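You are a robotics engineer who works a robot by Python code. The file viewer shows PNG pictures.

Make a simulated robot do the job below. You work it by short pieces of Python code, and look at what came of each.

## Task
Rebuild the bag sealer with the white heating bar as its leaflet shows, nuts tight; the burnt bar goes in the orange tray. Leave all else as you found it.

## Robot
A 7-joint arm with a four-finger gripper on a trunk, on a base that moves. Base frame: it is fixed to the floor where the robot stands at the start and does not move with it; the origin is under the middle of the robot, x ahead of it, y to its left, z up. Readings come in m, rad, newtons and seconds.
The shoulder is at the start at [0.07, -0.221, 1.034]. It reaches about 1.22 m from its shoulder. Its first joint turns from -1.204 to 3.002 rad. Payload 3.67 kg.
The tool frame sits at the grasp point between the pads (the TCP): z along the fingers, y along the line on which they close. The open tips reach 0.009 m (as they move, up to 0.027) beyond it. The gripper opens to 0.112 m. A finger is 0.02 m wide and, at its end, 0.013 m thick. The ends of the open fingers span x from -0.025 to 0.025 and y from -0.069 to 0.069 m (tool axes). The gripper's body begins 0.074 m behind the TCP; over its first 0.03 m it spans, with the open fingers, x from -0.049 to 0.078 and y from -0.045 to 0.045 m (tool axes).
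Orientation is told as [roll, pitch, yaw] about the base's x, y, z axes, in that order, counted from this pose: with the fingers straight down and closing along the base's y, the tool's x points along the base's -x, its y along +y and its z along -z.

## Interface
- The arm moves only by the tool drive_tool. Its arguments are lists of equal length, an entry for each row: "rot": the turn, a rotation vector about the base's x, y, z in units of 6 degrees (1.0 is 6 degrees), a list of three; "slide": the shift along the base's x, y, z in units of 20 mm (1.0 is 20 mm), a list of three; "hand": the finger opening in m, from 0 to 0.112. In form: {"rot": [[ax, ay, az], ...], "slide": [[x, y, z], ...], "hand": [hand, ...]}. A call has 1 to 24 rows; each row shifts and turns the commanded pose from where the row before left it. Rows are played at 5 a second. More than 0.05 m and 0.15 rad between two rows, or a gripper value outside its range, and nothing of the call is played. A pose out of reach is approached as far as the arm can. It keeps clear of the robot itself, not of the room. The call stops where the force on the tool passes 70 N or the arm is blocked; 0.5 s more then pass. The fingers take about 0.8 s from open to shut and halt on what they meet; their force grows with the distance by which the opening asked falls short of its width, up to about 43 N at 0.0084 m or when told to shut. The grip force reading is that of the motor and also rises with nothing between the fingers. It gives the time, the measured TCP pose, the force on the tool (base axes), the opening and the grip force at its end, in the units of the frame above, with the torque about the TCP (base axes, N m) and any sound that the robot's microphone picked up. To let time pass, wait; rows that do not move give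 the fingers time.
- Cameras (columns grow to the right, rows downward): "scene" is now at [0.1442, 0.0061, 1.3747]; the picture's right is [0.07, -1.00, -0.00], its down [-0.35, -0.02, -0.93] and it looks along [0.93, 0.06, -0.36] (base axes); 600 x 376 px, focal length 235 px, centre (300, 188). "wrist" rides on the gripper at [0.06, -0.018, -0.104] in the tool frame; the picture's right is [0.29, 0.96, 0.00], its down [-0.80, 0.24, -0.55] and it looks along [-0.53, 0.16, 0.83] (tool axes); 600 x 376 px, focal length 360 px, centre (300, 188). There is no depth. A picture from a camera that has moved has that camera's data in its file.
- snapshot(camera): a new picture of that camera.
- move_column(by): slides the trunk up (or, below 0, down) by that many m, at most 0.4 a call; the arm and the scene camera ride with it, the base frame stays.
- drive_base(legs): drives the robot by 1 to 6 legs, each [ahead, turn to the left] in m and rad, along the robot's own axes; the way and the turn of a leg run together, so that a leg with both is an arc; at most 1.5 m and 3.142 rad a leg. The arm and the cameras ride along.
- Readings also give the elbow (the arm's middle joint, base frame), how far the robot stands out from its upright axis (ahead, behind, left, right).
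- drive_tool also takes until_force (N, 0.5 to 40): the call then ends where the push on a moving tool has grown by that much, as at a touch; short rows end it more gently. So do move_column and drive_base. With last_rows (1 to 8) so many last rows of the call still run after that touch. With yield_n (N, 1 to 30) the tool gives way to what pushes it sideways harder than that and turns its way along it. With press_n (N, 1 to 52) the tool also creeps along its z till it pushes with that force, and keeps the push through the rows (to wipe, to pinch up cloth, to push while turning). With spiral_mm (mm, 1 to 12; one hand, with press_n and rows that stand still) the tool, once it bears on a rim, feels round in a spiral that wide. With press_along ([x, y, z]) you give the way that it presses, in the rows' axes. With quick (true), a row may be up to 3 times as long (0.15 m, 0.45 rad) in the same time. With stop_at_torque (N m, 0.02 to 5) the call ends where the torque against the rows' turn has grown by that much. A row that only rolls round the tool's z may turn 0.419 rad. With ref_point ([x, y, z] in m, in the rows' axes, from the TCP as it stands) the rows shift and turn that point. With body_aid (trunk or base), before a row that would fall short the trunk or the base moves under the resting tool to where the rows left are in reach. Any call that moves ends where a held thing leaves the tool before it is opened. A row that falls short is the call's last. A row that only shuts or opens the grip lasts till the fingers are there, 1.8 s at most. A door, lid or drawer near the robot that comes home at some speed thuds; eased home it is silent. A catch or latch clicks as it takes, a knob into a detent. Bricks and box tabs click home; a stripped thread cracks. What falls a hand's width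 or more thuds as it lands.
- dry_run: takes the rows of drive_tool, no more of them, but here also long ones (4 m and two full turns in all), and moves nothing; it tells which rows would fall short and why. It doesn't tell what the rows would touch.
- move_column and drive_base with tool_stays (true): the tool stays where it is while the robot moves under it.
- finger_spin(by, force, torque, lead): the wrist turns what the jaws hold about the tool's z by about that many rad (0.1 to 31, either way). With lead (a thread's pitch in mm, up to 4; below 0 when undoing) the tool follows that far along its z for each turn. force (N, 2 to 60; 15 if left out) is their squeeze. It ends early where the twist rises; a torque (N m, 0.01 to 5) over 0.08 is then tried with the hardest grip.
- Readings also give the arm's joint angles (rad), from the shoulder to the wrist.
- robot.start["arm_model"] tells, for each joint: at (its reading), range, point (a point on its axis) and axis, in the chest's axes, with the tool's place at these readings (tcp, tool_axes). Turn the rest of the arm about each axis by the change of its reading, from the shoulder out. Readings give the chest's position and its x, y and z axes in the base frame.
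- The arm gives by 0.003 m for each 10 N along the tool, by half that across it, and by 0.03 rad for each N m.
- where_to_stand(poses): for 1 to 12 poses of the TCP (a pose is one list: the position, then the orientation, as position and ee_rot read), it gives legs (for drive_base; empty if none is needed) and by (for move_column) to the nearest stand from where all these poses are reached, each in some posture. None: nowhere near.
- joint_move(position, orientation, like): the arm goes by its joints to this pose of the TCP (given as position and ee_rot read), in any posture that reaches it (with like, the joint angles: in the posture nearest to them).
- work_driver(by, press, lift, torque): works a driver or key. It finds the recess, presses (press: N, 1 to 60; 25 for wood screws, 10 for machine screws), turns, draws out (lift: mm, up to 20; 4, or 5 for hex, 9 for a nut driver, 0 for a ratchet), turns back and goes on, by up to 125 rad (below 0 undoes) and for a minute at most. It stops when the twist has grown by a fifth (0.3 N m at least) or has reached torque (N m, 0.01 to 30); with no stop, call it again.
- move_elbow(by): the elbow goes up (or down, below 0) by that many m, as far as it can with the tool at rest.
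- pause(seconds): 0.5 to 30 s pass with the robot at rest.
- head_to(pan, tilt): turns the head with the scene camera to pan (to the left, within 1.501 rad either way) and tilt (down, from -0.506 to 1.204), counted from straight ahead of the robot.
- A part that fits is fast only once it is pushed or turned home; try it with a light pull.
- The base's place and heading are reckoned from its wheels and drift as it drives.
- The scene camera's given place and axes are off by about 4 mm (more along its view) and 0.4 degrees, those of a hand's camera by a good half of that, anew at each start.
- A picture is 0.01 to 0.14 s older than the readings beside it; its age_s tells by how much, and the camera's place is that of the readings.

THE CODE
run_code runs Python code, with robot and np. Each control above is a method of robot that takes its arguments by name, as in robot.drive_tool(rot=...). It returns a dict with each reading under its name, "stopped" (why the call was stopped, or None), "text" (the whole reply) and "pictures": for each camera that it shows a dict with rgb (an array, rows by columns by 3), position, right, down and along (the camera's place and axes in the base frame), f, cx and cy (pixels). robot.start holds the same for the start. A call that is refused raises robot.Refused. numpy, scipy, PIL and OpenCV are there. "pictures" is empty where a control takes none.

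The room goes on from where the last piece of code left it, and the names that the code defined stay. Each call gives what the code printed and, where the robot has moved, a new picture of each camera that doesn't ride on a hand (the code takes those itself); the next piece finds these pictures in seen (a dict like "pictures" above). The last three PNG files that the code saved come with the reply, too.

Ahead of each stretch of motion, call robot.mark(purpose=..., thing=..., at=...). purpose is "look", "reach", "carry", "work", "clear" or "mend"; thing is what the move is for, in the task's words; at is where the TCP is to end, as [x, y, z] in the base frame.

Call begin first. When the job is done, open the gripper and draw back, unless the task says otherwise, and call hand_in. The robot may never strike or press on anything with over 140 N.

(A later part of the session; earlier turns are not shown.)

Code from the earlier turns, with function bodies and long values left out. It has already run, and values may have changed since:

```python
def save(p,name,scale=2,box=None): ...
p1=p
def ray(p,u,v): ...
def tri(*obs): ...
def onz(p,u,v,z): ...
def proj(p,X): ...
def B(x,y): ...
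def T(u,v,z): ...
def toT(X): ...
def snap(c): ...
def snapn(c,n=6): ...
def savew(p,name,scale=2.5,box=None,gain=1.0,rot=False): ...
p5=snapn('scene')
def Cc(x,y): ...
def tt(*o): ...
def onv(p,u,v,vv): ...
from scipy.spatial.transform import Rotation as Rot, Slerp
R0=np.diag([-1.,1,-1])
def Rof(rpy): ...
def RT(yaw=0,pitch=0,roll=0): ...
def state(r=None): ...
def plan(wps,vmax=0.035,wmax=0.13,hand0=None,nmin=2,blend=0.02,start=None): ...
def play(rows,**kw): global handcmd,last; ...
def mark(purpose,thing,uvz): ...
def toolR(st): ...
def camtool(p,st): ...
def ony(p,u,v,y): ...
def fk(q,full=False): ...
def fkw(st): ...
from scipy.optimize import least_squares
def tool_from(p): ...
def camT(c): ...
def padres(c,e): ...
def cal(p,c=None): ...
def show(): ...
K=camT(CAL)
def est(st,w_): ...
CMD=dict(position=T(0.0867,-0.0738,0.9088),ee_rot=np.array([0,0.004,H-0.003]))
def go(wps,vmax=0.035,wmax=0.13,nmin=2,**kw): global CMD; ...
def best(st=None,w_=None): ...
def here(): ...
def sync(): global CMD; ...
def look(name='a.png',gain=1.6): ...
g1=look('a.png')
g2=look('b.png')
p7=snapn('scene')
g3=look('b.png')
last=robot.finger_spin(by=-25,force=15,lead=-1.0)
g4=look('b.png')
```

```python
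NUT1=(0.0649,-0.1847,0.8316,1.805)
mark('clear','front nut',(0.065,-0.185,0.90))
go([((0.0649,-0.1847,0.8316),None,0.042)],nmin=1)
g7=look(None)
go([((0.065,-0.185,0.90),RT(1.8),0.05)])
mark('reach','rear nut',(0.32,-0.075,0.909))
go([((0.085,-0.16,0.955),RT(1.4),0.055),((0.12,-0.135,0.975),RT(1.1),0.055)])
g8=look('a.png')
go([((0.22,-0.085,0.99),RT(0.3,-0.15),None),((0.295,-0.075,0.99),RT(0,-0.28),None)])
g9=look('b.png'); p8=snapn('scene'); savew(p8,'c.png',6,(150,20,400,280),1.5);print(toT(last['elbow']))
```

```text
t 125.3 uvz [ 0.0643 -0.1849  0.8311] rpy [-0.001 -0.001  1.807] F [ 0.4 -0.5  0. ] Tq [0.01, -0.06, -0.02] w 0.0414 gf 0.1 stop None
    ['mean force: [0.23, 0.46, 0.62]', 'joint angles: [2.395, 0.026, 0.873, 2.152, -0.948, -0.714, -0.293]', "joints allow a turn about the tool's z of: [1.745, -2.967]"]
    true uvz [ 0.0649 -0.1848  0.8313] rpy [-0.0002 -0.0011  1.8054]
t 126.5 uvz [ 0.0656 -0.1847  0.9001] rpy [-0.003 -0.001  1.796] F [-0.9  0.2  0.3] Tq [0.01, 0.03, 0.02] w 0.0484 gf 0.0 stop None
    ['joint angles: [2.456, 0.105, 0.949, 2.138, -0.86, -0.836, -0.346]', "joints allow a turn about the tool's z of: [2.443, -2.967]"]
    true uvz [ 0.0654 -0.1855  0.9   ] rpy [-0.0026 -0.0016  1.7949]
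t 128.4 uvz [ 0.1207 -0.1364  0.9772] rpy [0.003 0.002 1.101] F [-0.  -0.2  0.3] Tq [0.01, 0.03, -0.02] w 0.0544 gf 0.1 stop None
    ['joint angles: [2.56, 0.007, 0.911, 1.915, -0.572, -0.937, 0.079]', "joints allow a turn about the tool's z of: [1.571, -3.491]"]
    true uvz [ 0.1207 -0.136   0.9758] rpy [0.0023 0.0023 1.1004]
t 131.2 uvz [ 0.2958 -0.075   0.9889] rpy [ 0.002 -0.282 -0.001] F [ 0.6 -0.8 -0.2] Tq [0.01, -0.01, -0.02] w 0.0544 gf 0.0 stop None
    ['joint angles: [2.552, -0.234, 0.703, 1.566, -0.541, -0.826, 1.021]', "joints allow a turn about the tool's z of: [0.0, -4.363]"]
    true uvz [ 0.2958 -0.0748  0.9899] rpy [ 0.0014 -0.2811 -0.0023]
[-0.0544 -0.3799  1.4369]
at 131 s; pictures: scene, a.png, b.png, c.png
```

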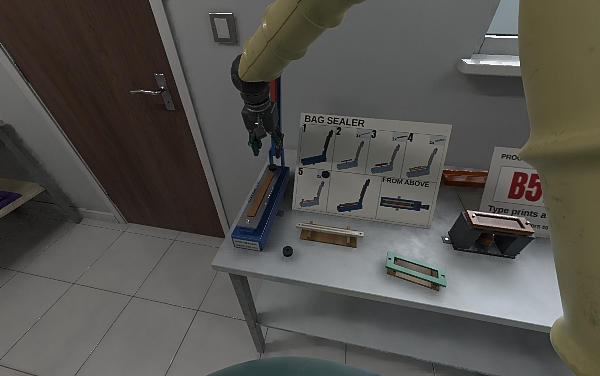

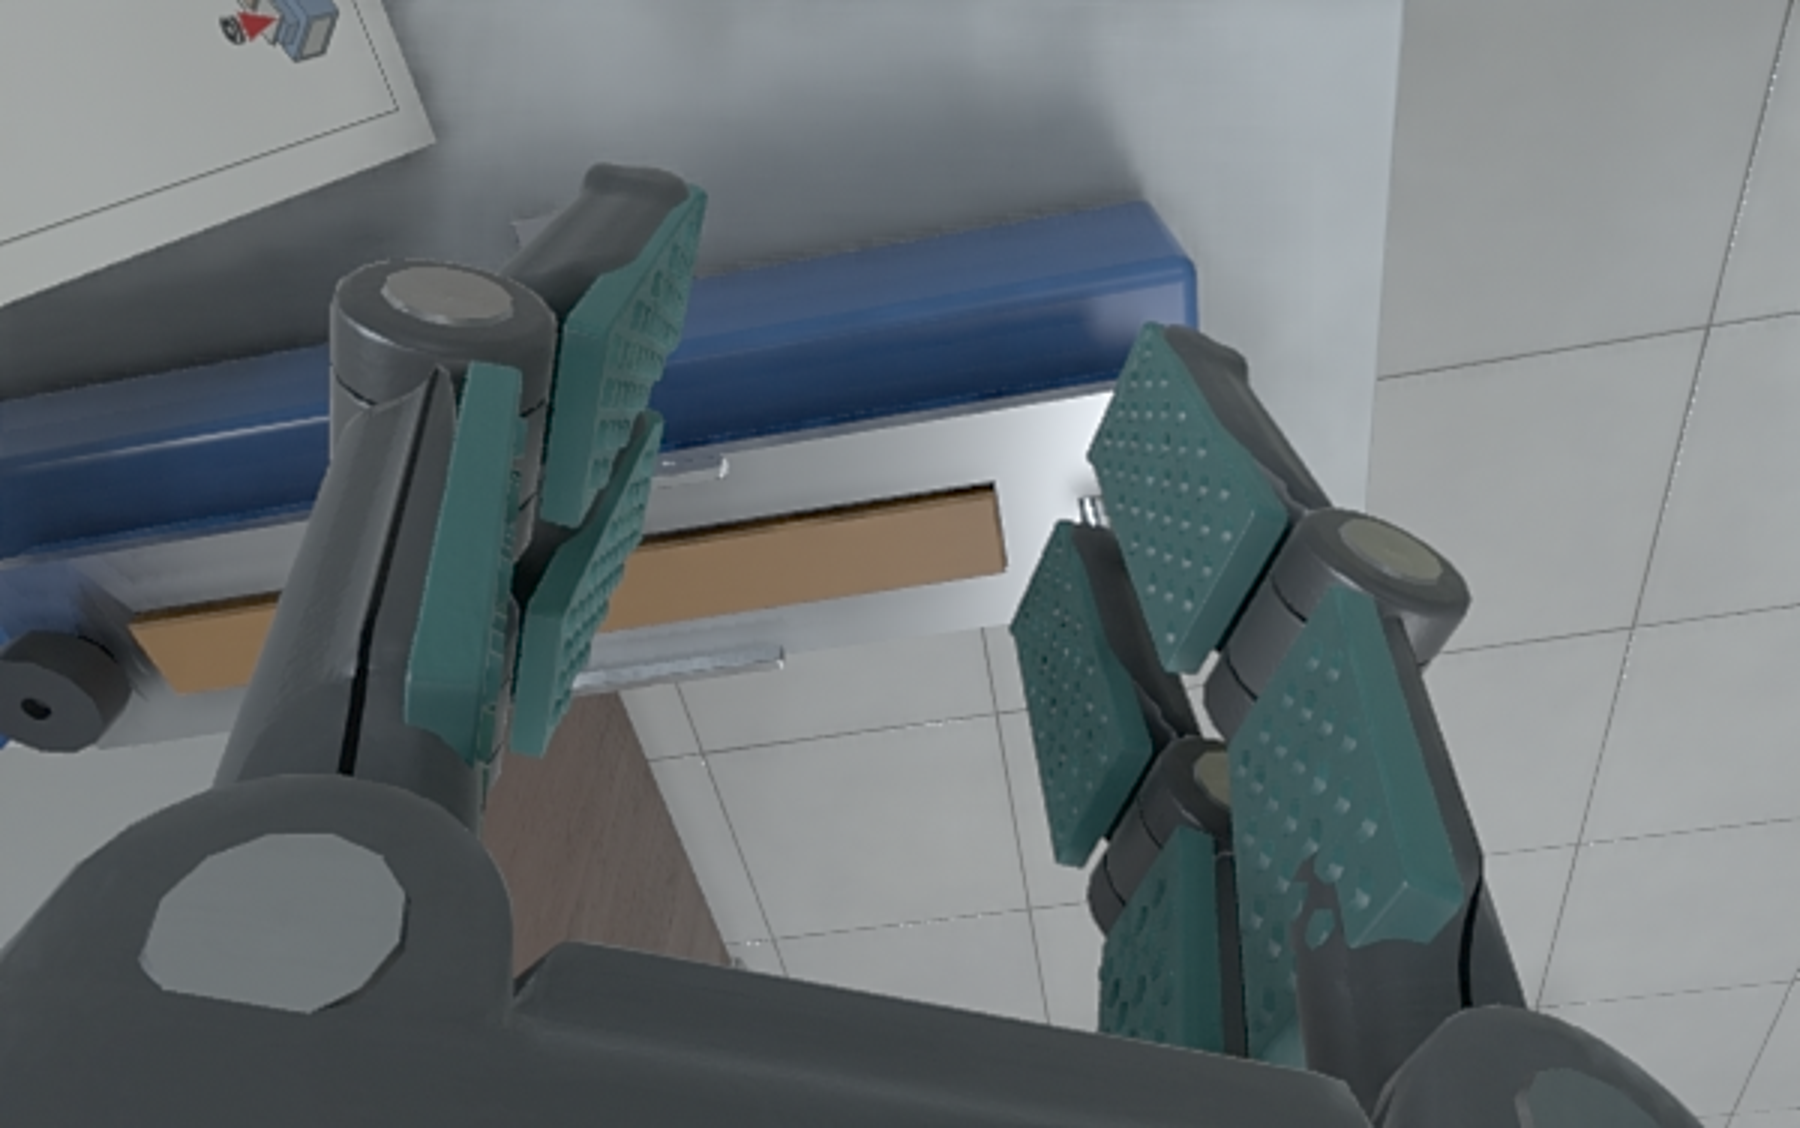

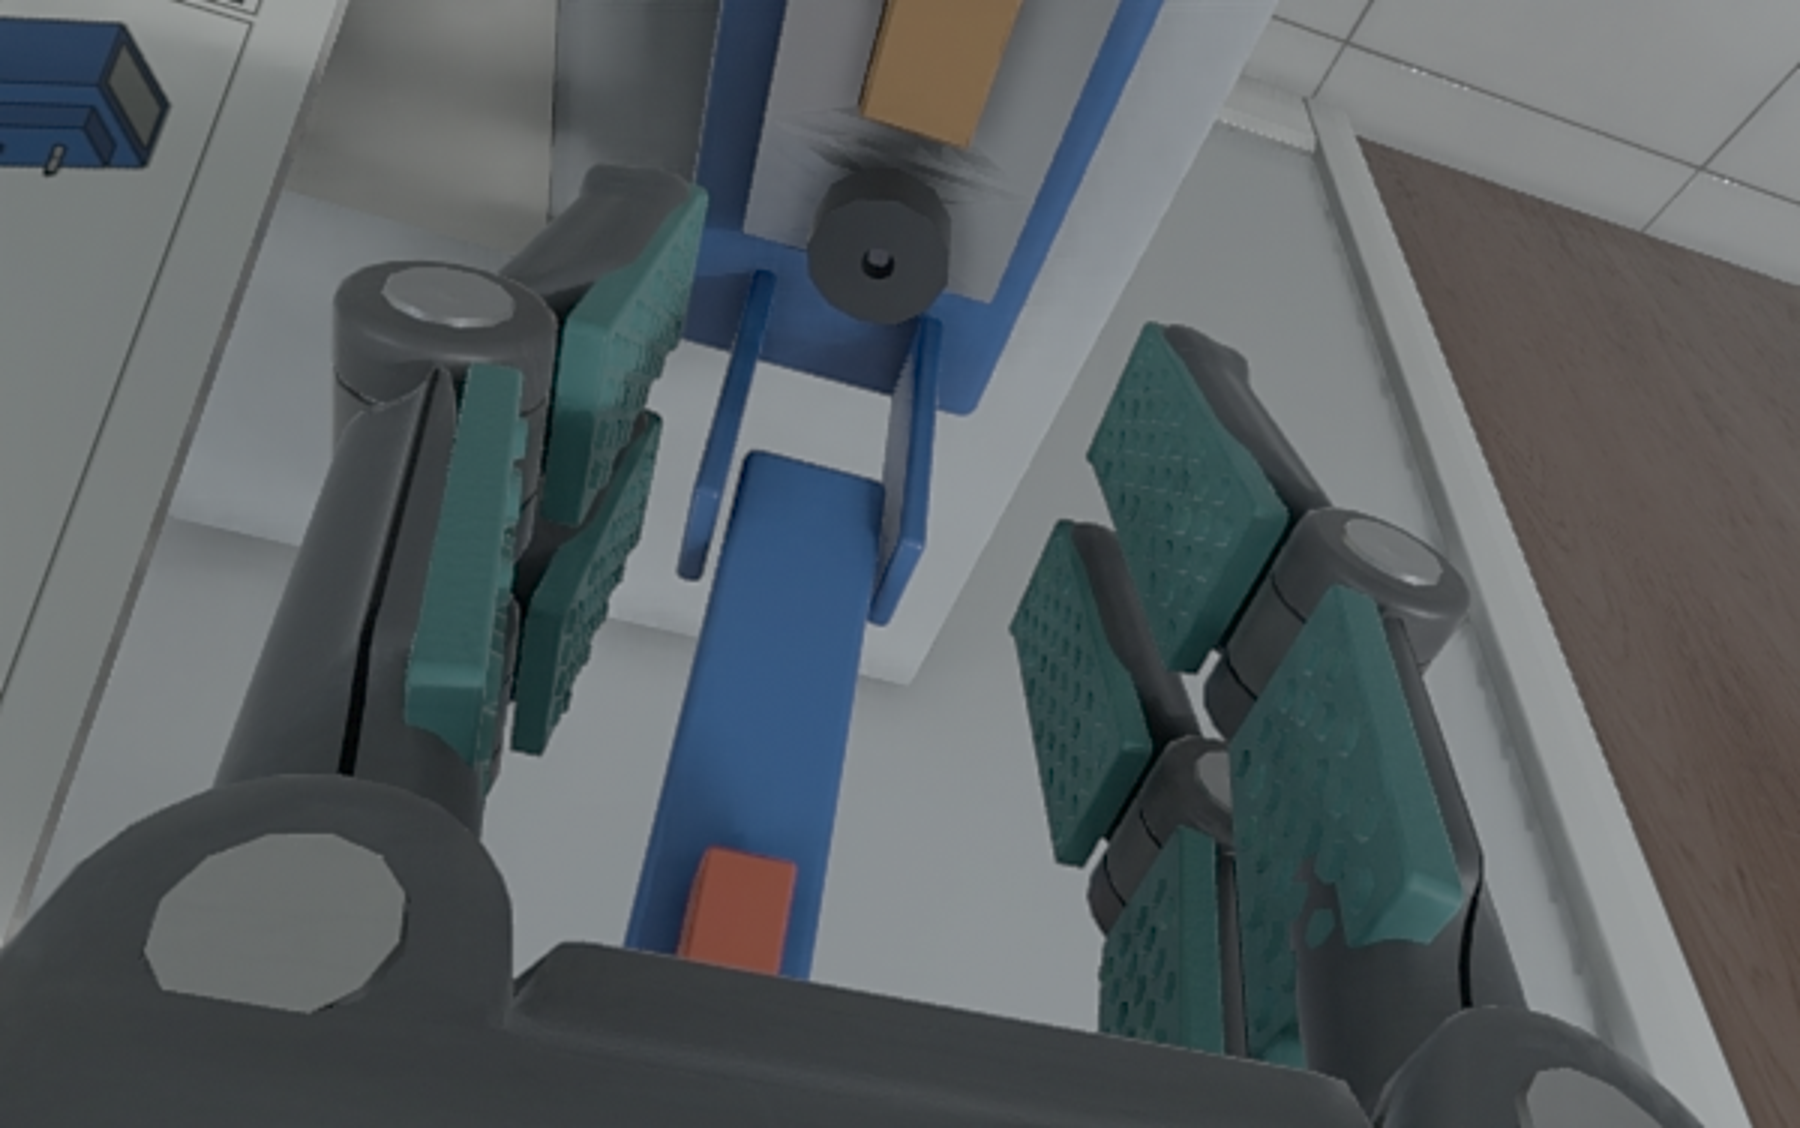

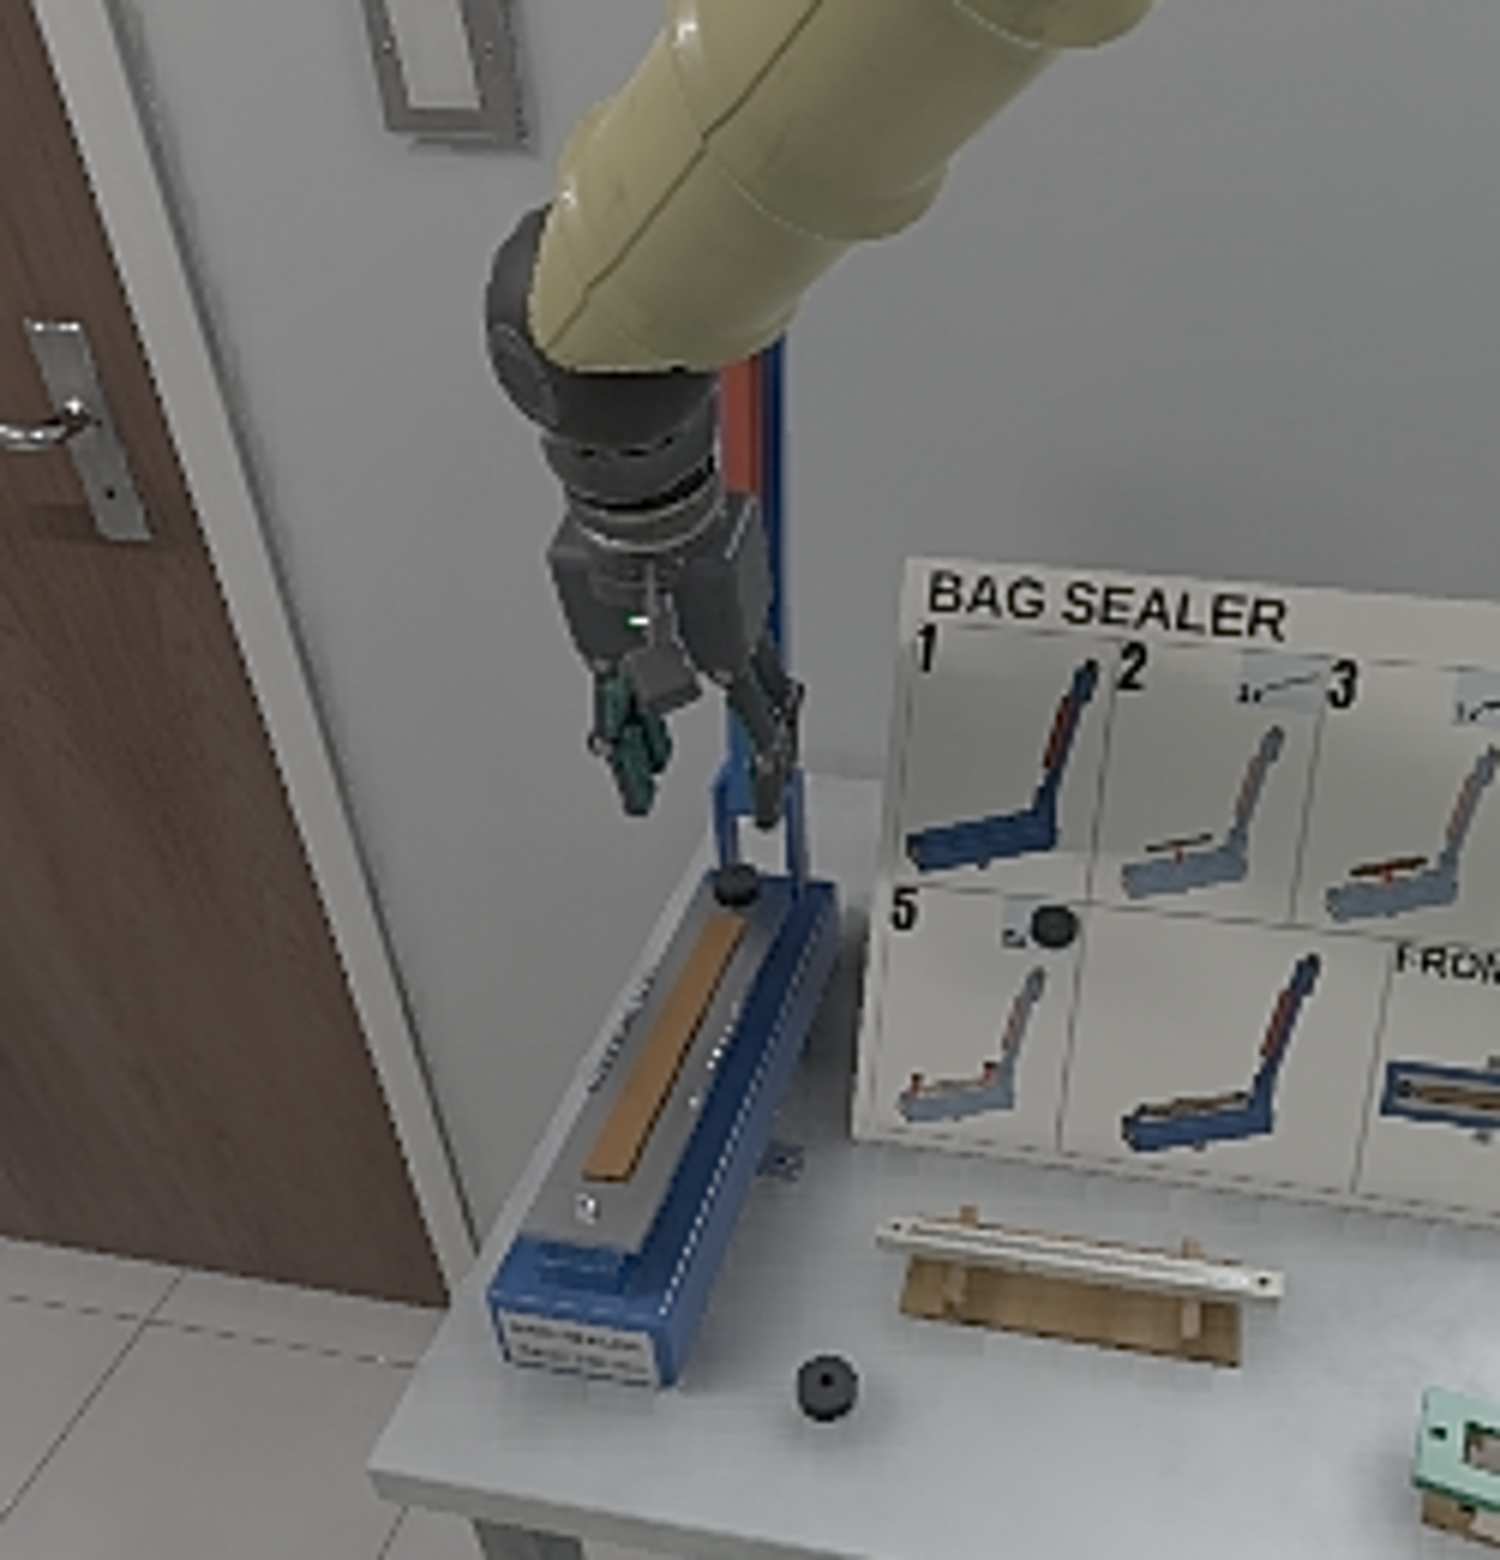

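```python
print('nutR',tt((g8,36/3,708/3),(g9,878/3,263/3)), toT(onz(g9,878/3,263/3,0.8925)))
print('cover rear R',tt((g8,130/3,626/3),(g9,866/3,118/3)))
print('cover rear L',tt((g8,178/3,695/3),(g9,968/3,148/3)))
print('cover front R',tt((g8,993/3,489/3),(g3,993/3,283/3),(g1,773/3,541/3)))
print('cover front L',tt((g8,1003/3,571/3),(g3,834/3,252/3),(g1,899/3,574/3)))
print('rib R',tt((g8,724/3,468/3),(g4,1368/3,570/3)))
print('rib L',tt((g8,782/3,663/3),(g4,1470/3,241/3)))
print('leaflet corner',toT(onz(g8,436/3,141/3,.801)))
sc=lambda x,y:(240+x/9,25+y/9)
print('pad',tt((g9,752/3,856/3),(p5,*sc(298,966))),onv(g9,752/3,856/3,-0.074))
print('cheek R top',tt((g9,708/3,492/3),(p5,*sc(376,1128))))
print('cheek L top',tt((g9,913/3,543/3),(p5,*sc(262,1128))))
print('cheek R bot',toT(onz(g9,765/3,271/3,.856)),toT(onz(g9,930/3,319/3,.856)))
print('frame rear',toT(onz(g9,743/3,235/3,.8745)),toT(onz(g9,991/3,303/3,.8745)))
print('frame front',toT(onz(g3,682/3,459/3,.8745)),toT(onz(g3,1048/3,519/3,.8745)))
print('lever bottom',tt((g9,817/3,467/3),(p5,*sc(325,1176))))
print('leaf TL',tt((p5,903/3,337/3),(p1,*B(316,412))))
for z_ in (0.9,0.95): print('leaf edge',toT(onz(g9,349/3,0,z_)))
for z_ in (1.0,1.02): print('leaf edge',toT(onz(g9,22/3,922/3,z_)))
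print(toT(g9['position']))
```

```text
nutR (array([ 0.3252, -0.0753,  0.8936]), array([0., 0.])) [ 0.326  -0.0752  0.8925]
cover rear R (array([ 0.3056, -0.0843,  0.8796]), array([0.0001, 0.0001]))
cover rear L (array([ 0.304 , -0.0648,  0.8817]), array([0., 0.]))
cover front R (array([ 0.1069, -0.0847,  0.8813]), array([0.0007, 0.0006, 0.0011]))
cover front L (array([ 0.1072, -0.0648,  0.8819]), array([0.0001, 0.    , 0.    ]))
rib R (array([ 0.1608, -0.1009,  0.8829]), array([0.0006, 0.0006]))
rib L (array([ 0.1607, -0.0496,  0.8835]), array([0.0001, 0.0001]))
leaflet corner [ 0.2276 -0.1603  0.801 ]
pad (array([ 0.3564, -0.076 ,  1.0019]), array([0.0004, 0.0004])) [ 0.3775 -0.074   0.9917]
cheek R top (array([ 0.3573, -0.0979,  0.9363]), array([0.0035, 0.0035]))
cheek L top (array([ 0.3526, -0.0577,  0.9372]), array([0.0007, 0.0007]))
cheek R bot [ 0.3612 -0.0967  0.856 ] [ 0.3615 -0.056   0.856 ]
frame rear [ 0.3407 -0.1022  0.8745] [ 0.3398 -0.0477  0.8745]
frame front [ 0.0704 -0.0478  0.8745] [ 0.0705 -0.1034  0.8745]
lever bottom (array([ 0.3661, -0.0763,  0.9104]), array([0.0005, 0.0005]))
leaf TL (array([ 0.3447, -0.1666,  1.0789]), array([0.0005, 0.0005]))
leaf edge [ 0.3019 -0.1674  0.9   ]
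leaf edge [ 0.274 -0.145  0.95 ]
leaf edge [ 0.4503 -0.2036  1.    ]
leaf edge [ 0.3814 -0.1717  1.02  ]
[ 0.2066 -0.091   1.0707]
at 131 s; pictures: none, as the robot has not moved
```

```python
def onx(p,u,v,x):
    o,d=ray(p,u,v);return o+d*(x-o[0])/d[0]
for xx in (0.025,0.027):
    print('knuckle',onx(K,1229/3,500/3,xx),onx(K,652/3,343/3,xx),'outer',onx(K,1306/3,545/3,xx),'tip',onx(K,1128/3,322/3,xx))
# scene camera correction from points known by the hand camera
obs=[((0.0853,-0.0743,0.893),Cc(376,800)),((0.3253,-0.0753,0.893),Cc(610,328)),((0.147,-0.201,0.827),Cc(849,849)),((0.065,-0.185,0.817),(150+826/6,20+1381/6)),((0.2276,-0.1603,0.801),Cc(782,716)),((0.1065,-0.0847,0.881),Cc(436,777)),((0.305,-0.085,0.881),Cc(622,379)),((0.305,-0.065,0.881),Cc(573,376)),((0.0705,-0.1025,0.876),Cc(456,893)),((0.205,-0.129,0.802),Cc(676,745))]
def scal(p,c):
    q=dict(p);R=Rot.from_rotvec(c[3:]).as_matrix();q['position']=p['position']+c[:3]
    for n in('right','down','along'): q[n]=R@p[n]
    return q
f=least_squares(lambda c:np.r_[np.concatenate([(proj(scal(p5,c),T(*X))-uv)/0.5 for X,uv in obs]),c[:3]/0.005,c[3:]/0.007],np.zeros(6),x_scale=1e-3)
SC=f.x;print(SC*1e3,np.round(f.fun,1)); s5=scal(p5,SC)
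print('pad',tt((g9,752/3,856/3),(s5,*sc(298,966))),onv(s5,*sc(298,966),-0.0754),onv(s5,*sc(293,378),-0.0756))
print('cheek L top',tt((g9,913/3,543/3),(s5,*sc(262,1128))))
print('lever bottom',tt((g9,817/3,467/3),(s5,*sc(325,1176))))
s7=scal(p7,SC); t_,R_=g2['t'],g2['R']
s7t=dict(s7,position=R_.T@(s7['position']-t_),right=R_.T@s7['right'],down=R_.T@s7['down'],along=R_.T@s7['along'])
for a,b in[(300,883),(442,895),(440,1018),(335,1003)]: print('box',onx(s7t,190+a/10,100+b/10,-0.049))
for a,b in[(255,745),(580,790),(615,1000)]: print('body',onx(s7t,190+a/10,100+b/10,-0.028))
print('body',ony(s7t,190+668/10,100+668/10,0.047))
savew(g9,'a.png',12,(215,45,335,215),2)
```

```text
knuckle [ 0.025   0.0261 -0.0192] [ 0.025  -0.0256 -0.0193] outer [ 0.025   0.0321 -0.024 ] tip [0.025  0.0244 0.0226]
knuckle [ 0.027   0.0239 -0.0236] [ 0.027  -0.0251 -0.0236] outer [ 0.027   0.0296 -0.0281] tip [0.027  0.0223 0.016 ]
[-0.3299  0.446   0.0095 -0.786   3.3169 -0.052 ] [-0.8 -0.4 -0.1 -1.2  0.3  1.  -0.2 -0.7  0.  -0.2  0.3  0.2  0.   1.1 -0.8  0.4  0.1 -0.4  1.1  0.3 -0.1  0.1  0.  -0.1  0.5 -0. ]
pad (array([ 0.3535, -0.0766,  1.0018]), array([0.0009, 0.0009])) [ 0.3576 -0.0754  0.9986] [ 0.3984 -0.0756  1.1766]
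cheek L top (array([ 0.361 , -0.0552,  0.9289]), array([0., 0.]))
lever bottom (array([ 0.3717, -0.0752,  0.904 ]), array([0.0004, 0.0004]))
box [-0.049  -0.0119 -0.1195]
box [-0.049   0.0215 -0.1247]
box [-0.049   0.0139 -0.0887]
box [-0.049  -0.0117 -0.0859]
body [-0.028  -0.0315 -0.1352]
body [-0.028   0.0439 -0.1407]
body [-0.028   0.0433 -0.0831]
body [ 0.0081  0.047  -0.1467]
at 131 s; pictures: none, as the robot has not moved
```

```python
TILT=-0.096; PN=np.array([-0.019,0,0.027])
def npose(n,yaw,tilt=None):
    R=RT(yaw,TILT if tilt is None else tilt)
    return tuple(toT(T(*n)-R.as_matrix()@R0@PN)),R
N2=np.array([0.3253,-0.0753,0.8868])
p_,R_=npose(N2+[-0.004,0,0.02],0); print(p_)
mark('reach','rear nut',npose(N2,-0.52)[0])
go([(p_,R_,0.038)],vmax=0.02)
g10=look('a.png',1.9); savew(g10,'b.png',12,(225,120,345,240),2.2)
print(proj(g10,T(0.3253,-0.0753,0.893))*3)
```

```text
(np.float64(0.2997994642585307), np.float64(-0.07530000000000003), np.float64(0.9318544798954159))
t 133.1 uvz [ 0.2997 -0.0763  0.932 ] rpy [ 0.004 -0.095 -0.002] F [ 0.5  0.7 -0.2] Tq [0.04, -0.02, 0.02] w 0.0368 gf 0.0 stop None
    ['joint angles: [2.407, -0.216, 0.707, 1.489, -0.476, -0.927, 0.941]', "joints allow a turn about the tool's z of: [0.349, -4.363]"]
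    true uvz [ 0.2996 -0.0765  0.9319] rpy [ 0.0037 -0.0938 -0.0031]
[846.7611 513.8072]
at 133 s; pictures: scene, a.png, b.png
```

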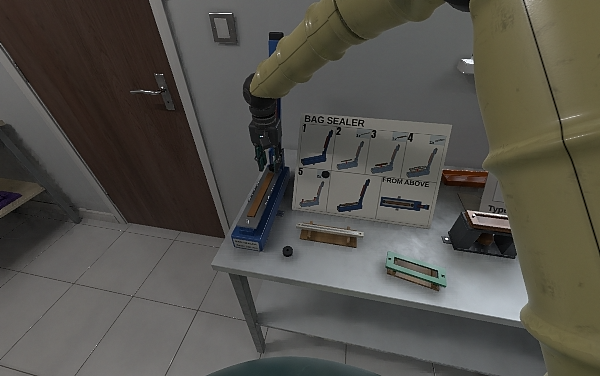

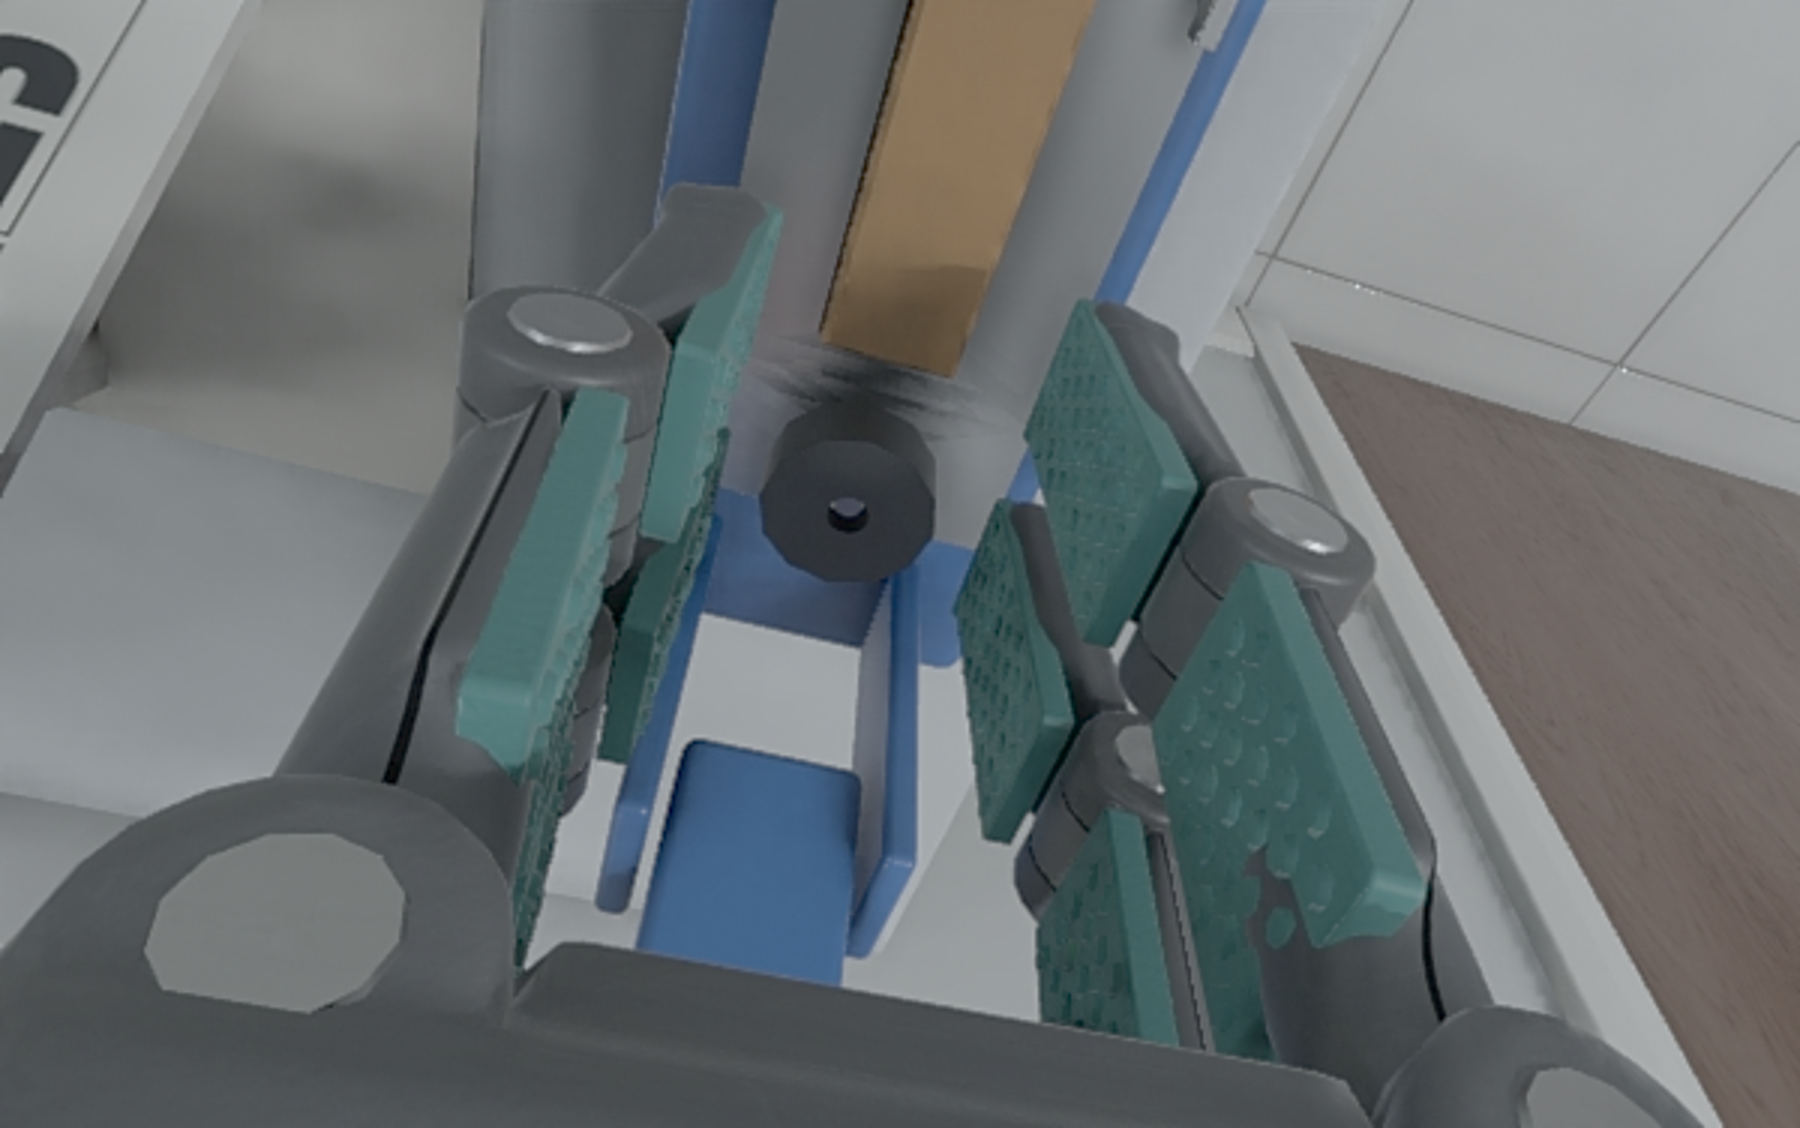

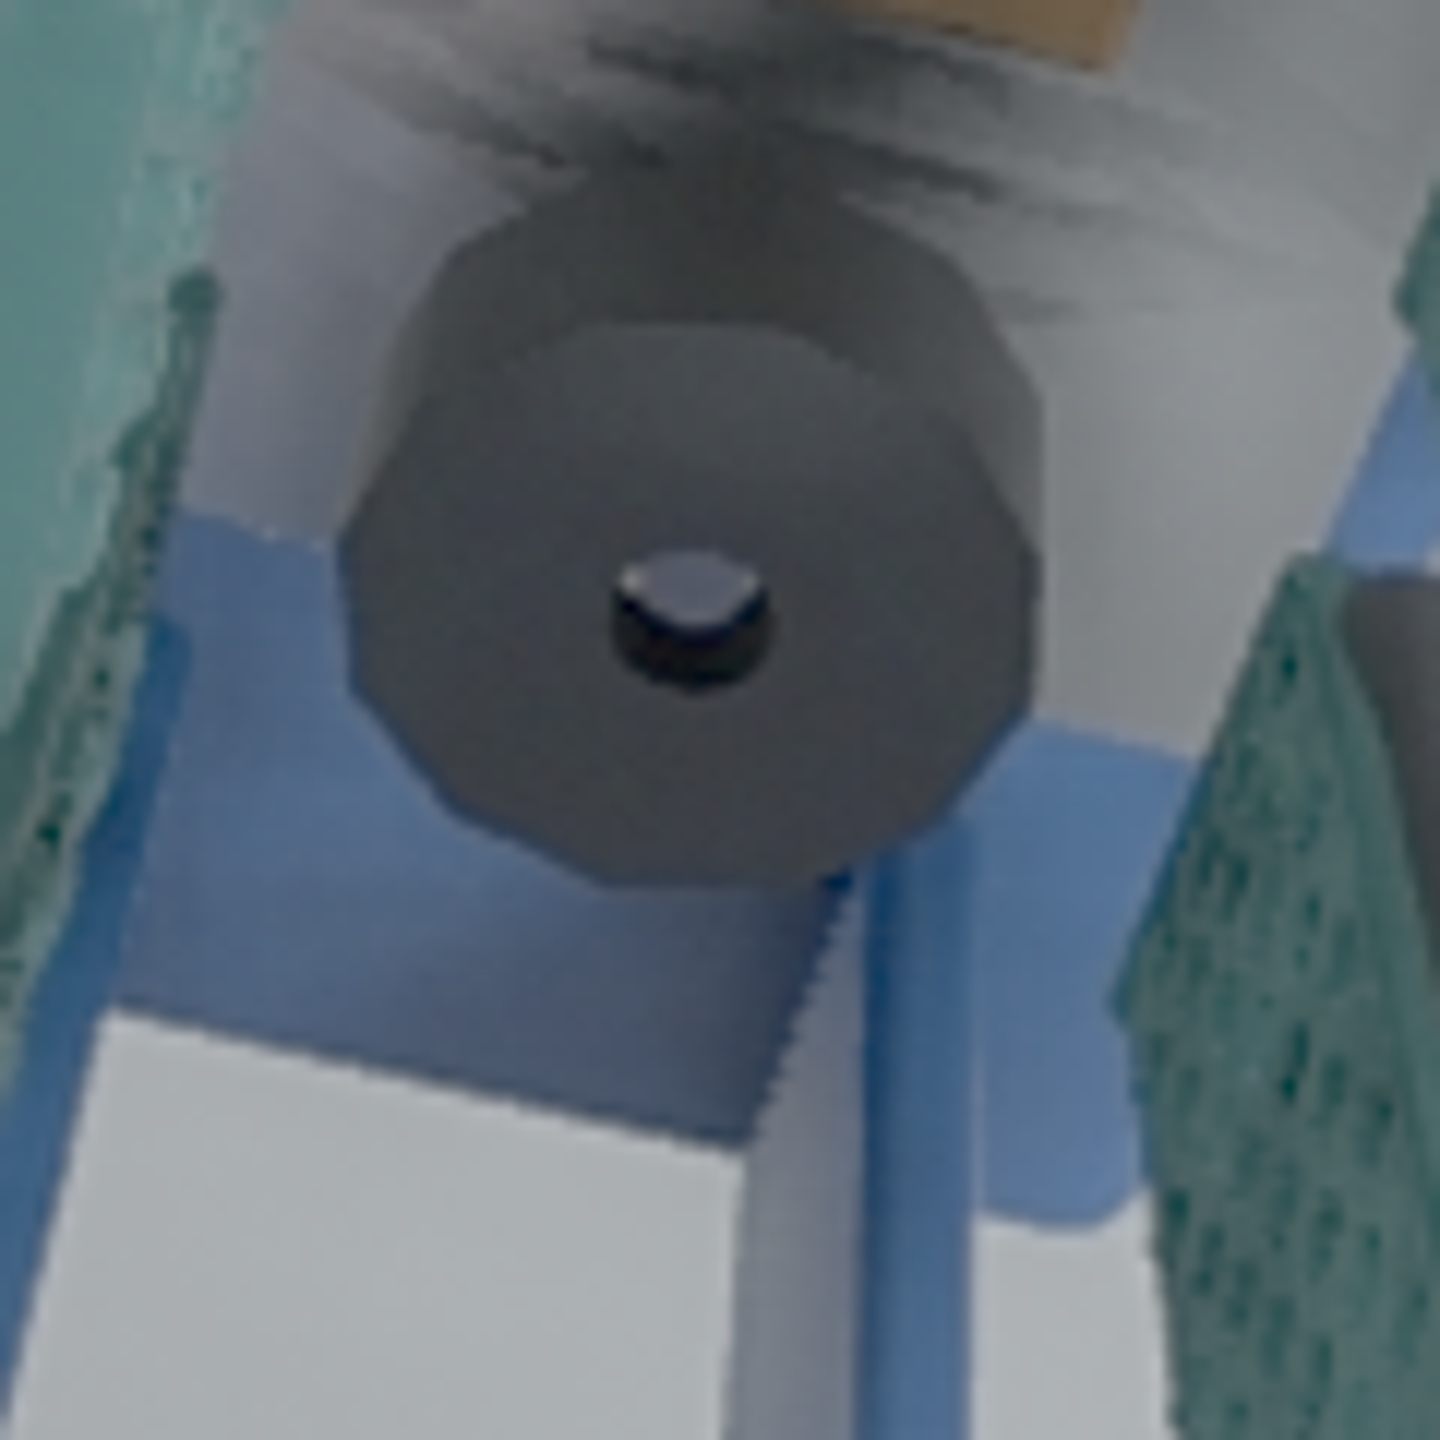

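```python
c=toT(onz(g10,225+693/12,120+618/12,0.893));print(c)
for a,b in[(338,545),(352,688),(450,812),(605,884),(800,888),(945,825),(1032,708),(1036,560)]:
    d=toT(onz(g10,225+a/12,120+b/12,0.893))-c;print(np.linalg.norm(d),np.degrees(np.arctan2(d[1],d[0])))
print('cheek L top',tt((g9,913/3,543/3),(g10,899/3,861/3),(s5,*sc(262,1128))),tt((g9,913/3,543/3),(g10,899/3,861/3)))
print('cheek R top',tt((g9,708/3,492/3),(g10,634/3,811/3)))
print('lever bottom',tt((g9,817/3,467/3),(g10,773/3,755/3)))
print('cheek bot',tt((g9,930/3,319/3),(g10,905/3,564/3)))
print('cover',tt((g8,178/3,695/3),(g10,952/3,377/3)))
```

```text
[ 0.3254 -0.075   0.893 ]
0.013924213574163891 -87.04743018212983
0.014025334530237472 -58.508409086601354
0.014093889192808835 -29.211052133126426
0.01408803487025315 0.01890257733583895
0.014145971872718313 32.74766034190015
0.01415660669002578 60.56039341807538
0.013874532006448899 88.94438967410923
0.013570095948726185 119.10479703302009
cheek L top (array([ 0.361 , -0.0553,  0.9286]), array([0.0002, 0.0005, 0.0003])) (array([ 0.3659, -0.0541,  0.9245]), array([0., 0.]))
cheek R top (array([ 0.3637, -0.0961,  0.9265]), array([0.0001, 0.0001]))
lever bottom (array([ 0.3773, -0.075 ,  0.8987]), array([0.0001, 0.0001]))
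cheek bot (array([ 0.3629, -0.0555,  0.8537]), array([0.0002, 0.0002]))
cover (array([ 0.3034, -0.0652,  0.8822]), array([0., 0.]))
at 133 s; pictures: none, as the robot has not moved
```

```python
N2=np.array([0.3254,-0.0752,0.8868]); Q=np.pi/4
def arc(n0,n1,y0,y1,hand,k=12):
    return [npose(np.array(n0)+(np.array(n1)-n0)*s,y0+(y1-y0)*s)+(hand,) for s in np.linspace(0,1,k+1)[1:]]
wp=arc(N2+[-0.004,0,0.02],N2,0,-Q,0.036,6)
print(robot.dry_run(**plan(wp,start=CMD))['text'])
go(wp,wmax=0.1,until_force=6)
g11=look('a.png',1.9); print(proj(g11,T(0.3254,-0.0752,0.893))*3, toT(last['elbow']))
```

```text
every row is in reach
t 135.6 uvz [ 0.3086 -0.0608  0.9122] rpy [-0.005 -0.093 -0.791] F [-0.8  1.3  2.1] Tq [0.01, 0.08, -0.05] w 0.0368 gf 0.1 stop None
    ['joint angles: [2.335, -0.26, 0.721, 1.389, -0.524, -1.031, 1.756]', "joints allow a turn about the tool's z of: [0.175, -5.061]"]
    true uvz [ 0.3097 -0.0601  0.9122] rpy [-0.004  -0.0937 -0.7908]
[841.6774 575.4962] [ 0.0248 -0.3721  1.3568]
at 136 s; pictures: scene, a.png
```

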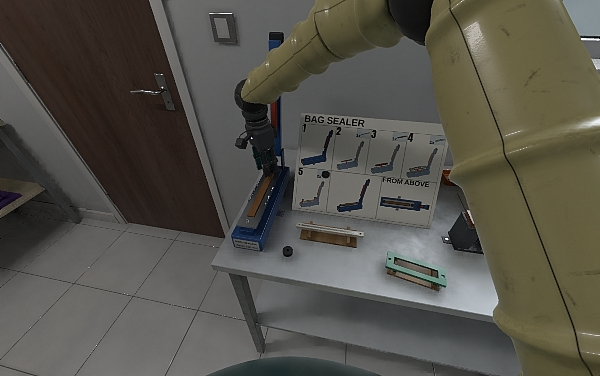

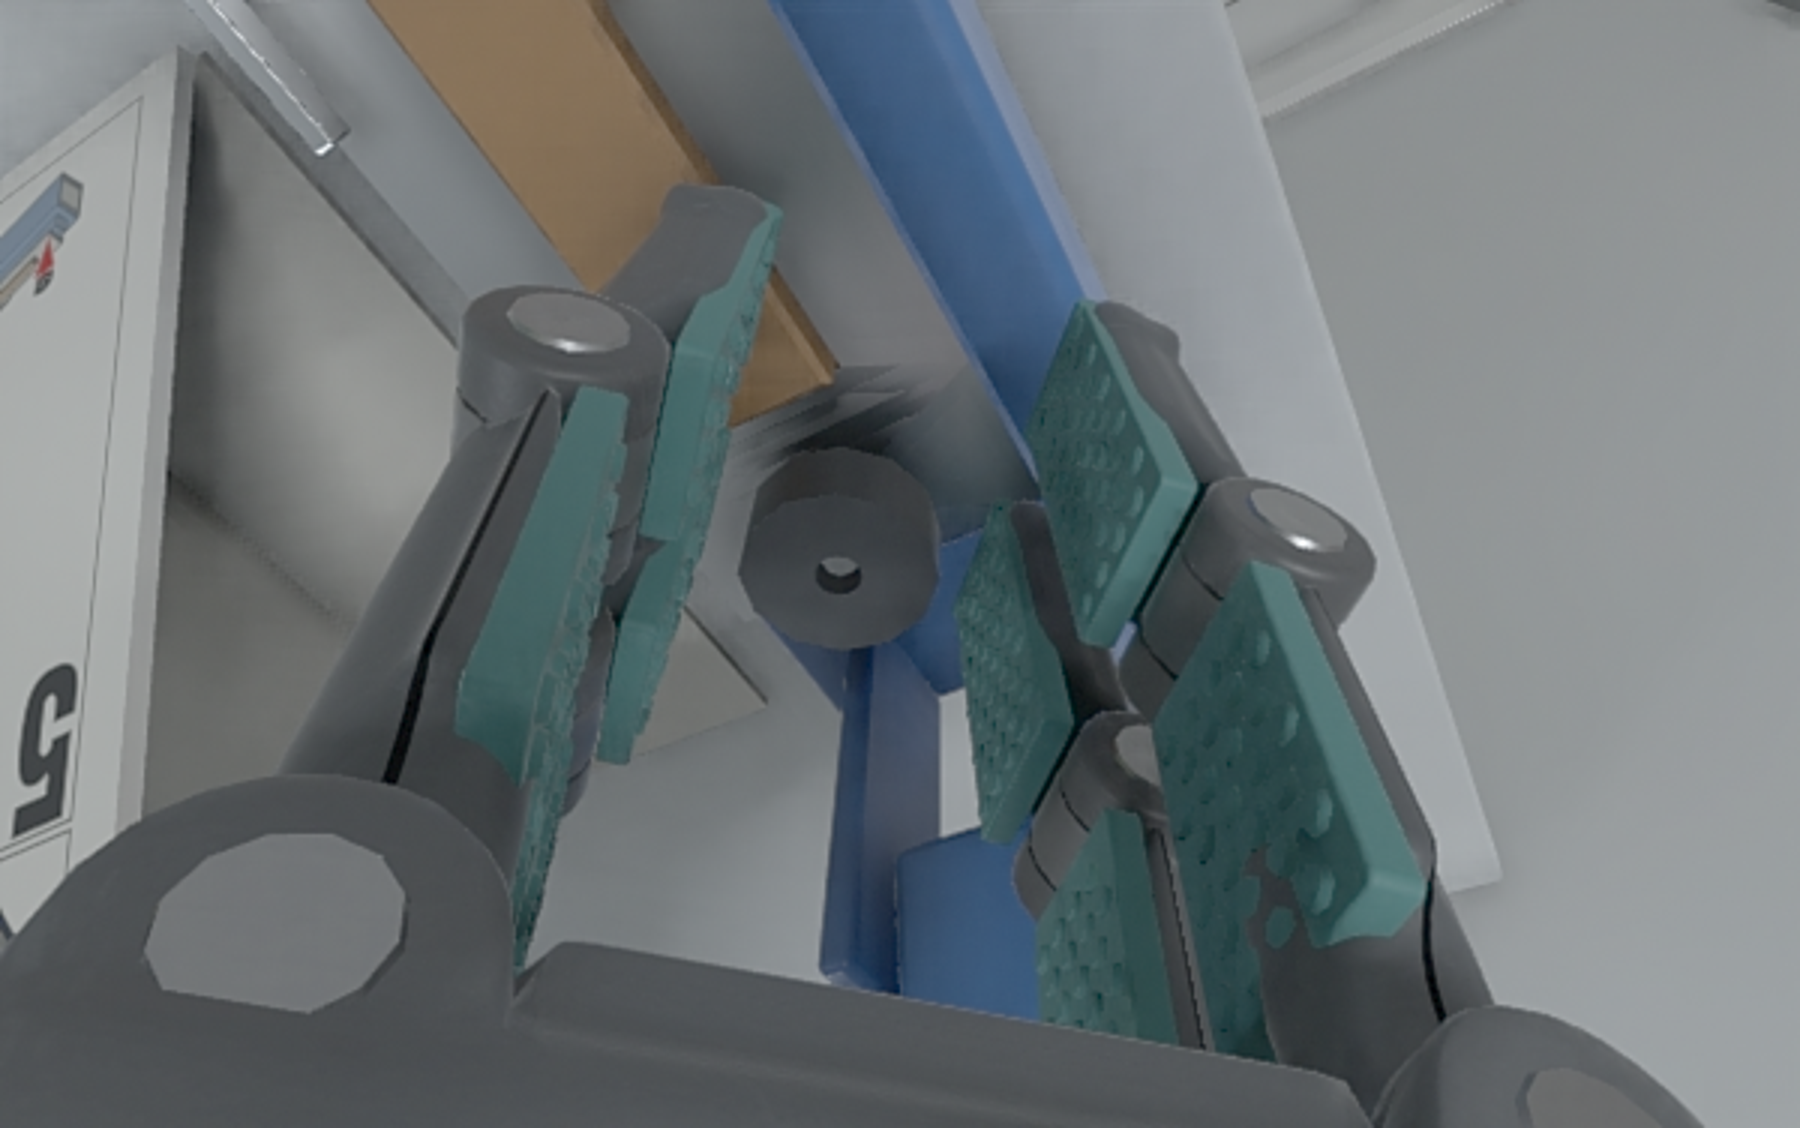

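```python
N2=np.array([0.3252,-0.0754,0.8876])
mark('work','rear nut',npose(N2,Q)[0])
go([npose(N2,-Q)+(0.018,)],nmin=3)
g12=look('a.png',1.9)
go(arc(N2,N2+[0,0,0.0002],-Q,0.26,0.018),wmax=0.08,stop_at_torque=1.2)
g13=look('b.png',1.9);p9=snapn('scene'); savew(p9,'c.png',9,(210,70,350,220),1.6); print(toT(last['elbow']))
```

```text
t 136.8 uvz [ 0.309  -0.0609  0.9124] rpy [ 0.002 -0.096 -0.791] F [ 2.7  1.5 -0.4] Tq [0.05, -0.03, 0.05] w 0.0281 gf 41.3 stop None
    ['joint angles: [2.339, -0.26, 0.719, 1.395, -0.524, -1.025, 1.758]', "joints allow a turn about the tool's z of: [0.175, -5.061]"]
    true uvz [ 0.3096 -0.0602  0.9123] rpy [ 0.0015 -0.0963 -0.7905]
t 140.3 uvz [ 0.3052 -0.0798  0.9128] rpy [ 0.002 -0.093  0.251] F [4.6 3.6 2.4] Tq [0.1, 0.23, -0.16] w 0.0281 gf 40.9 stop None
    ['joint angles: [2.244, -0.075, 0.897, 1.497, -0.805, -1.012, 0.883]', "joints allow a turn about the tool's z of: [1.571, -4.014]"]
    true uvz [ 0.3048 -0.0808  0.913 ] rpy [ 0.0009 -0.0931  0.2493]
[ 0.0611 -0.4603  1.3419]
at 140 s; pictures: scene, a.png, b.png, c.png
```

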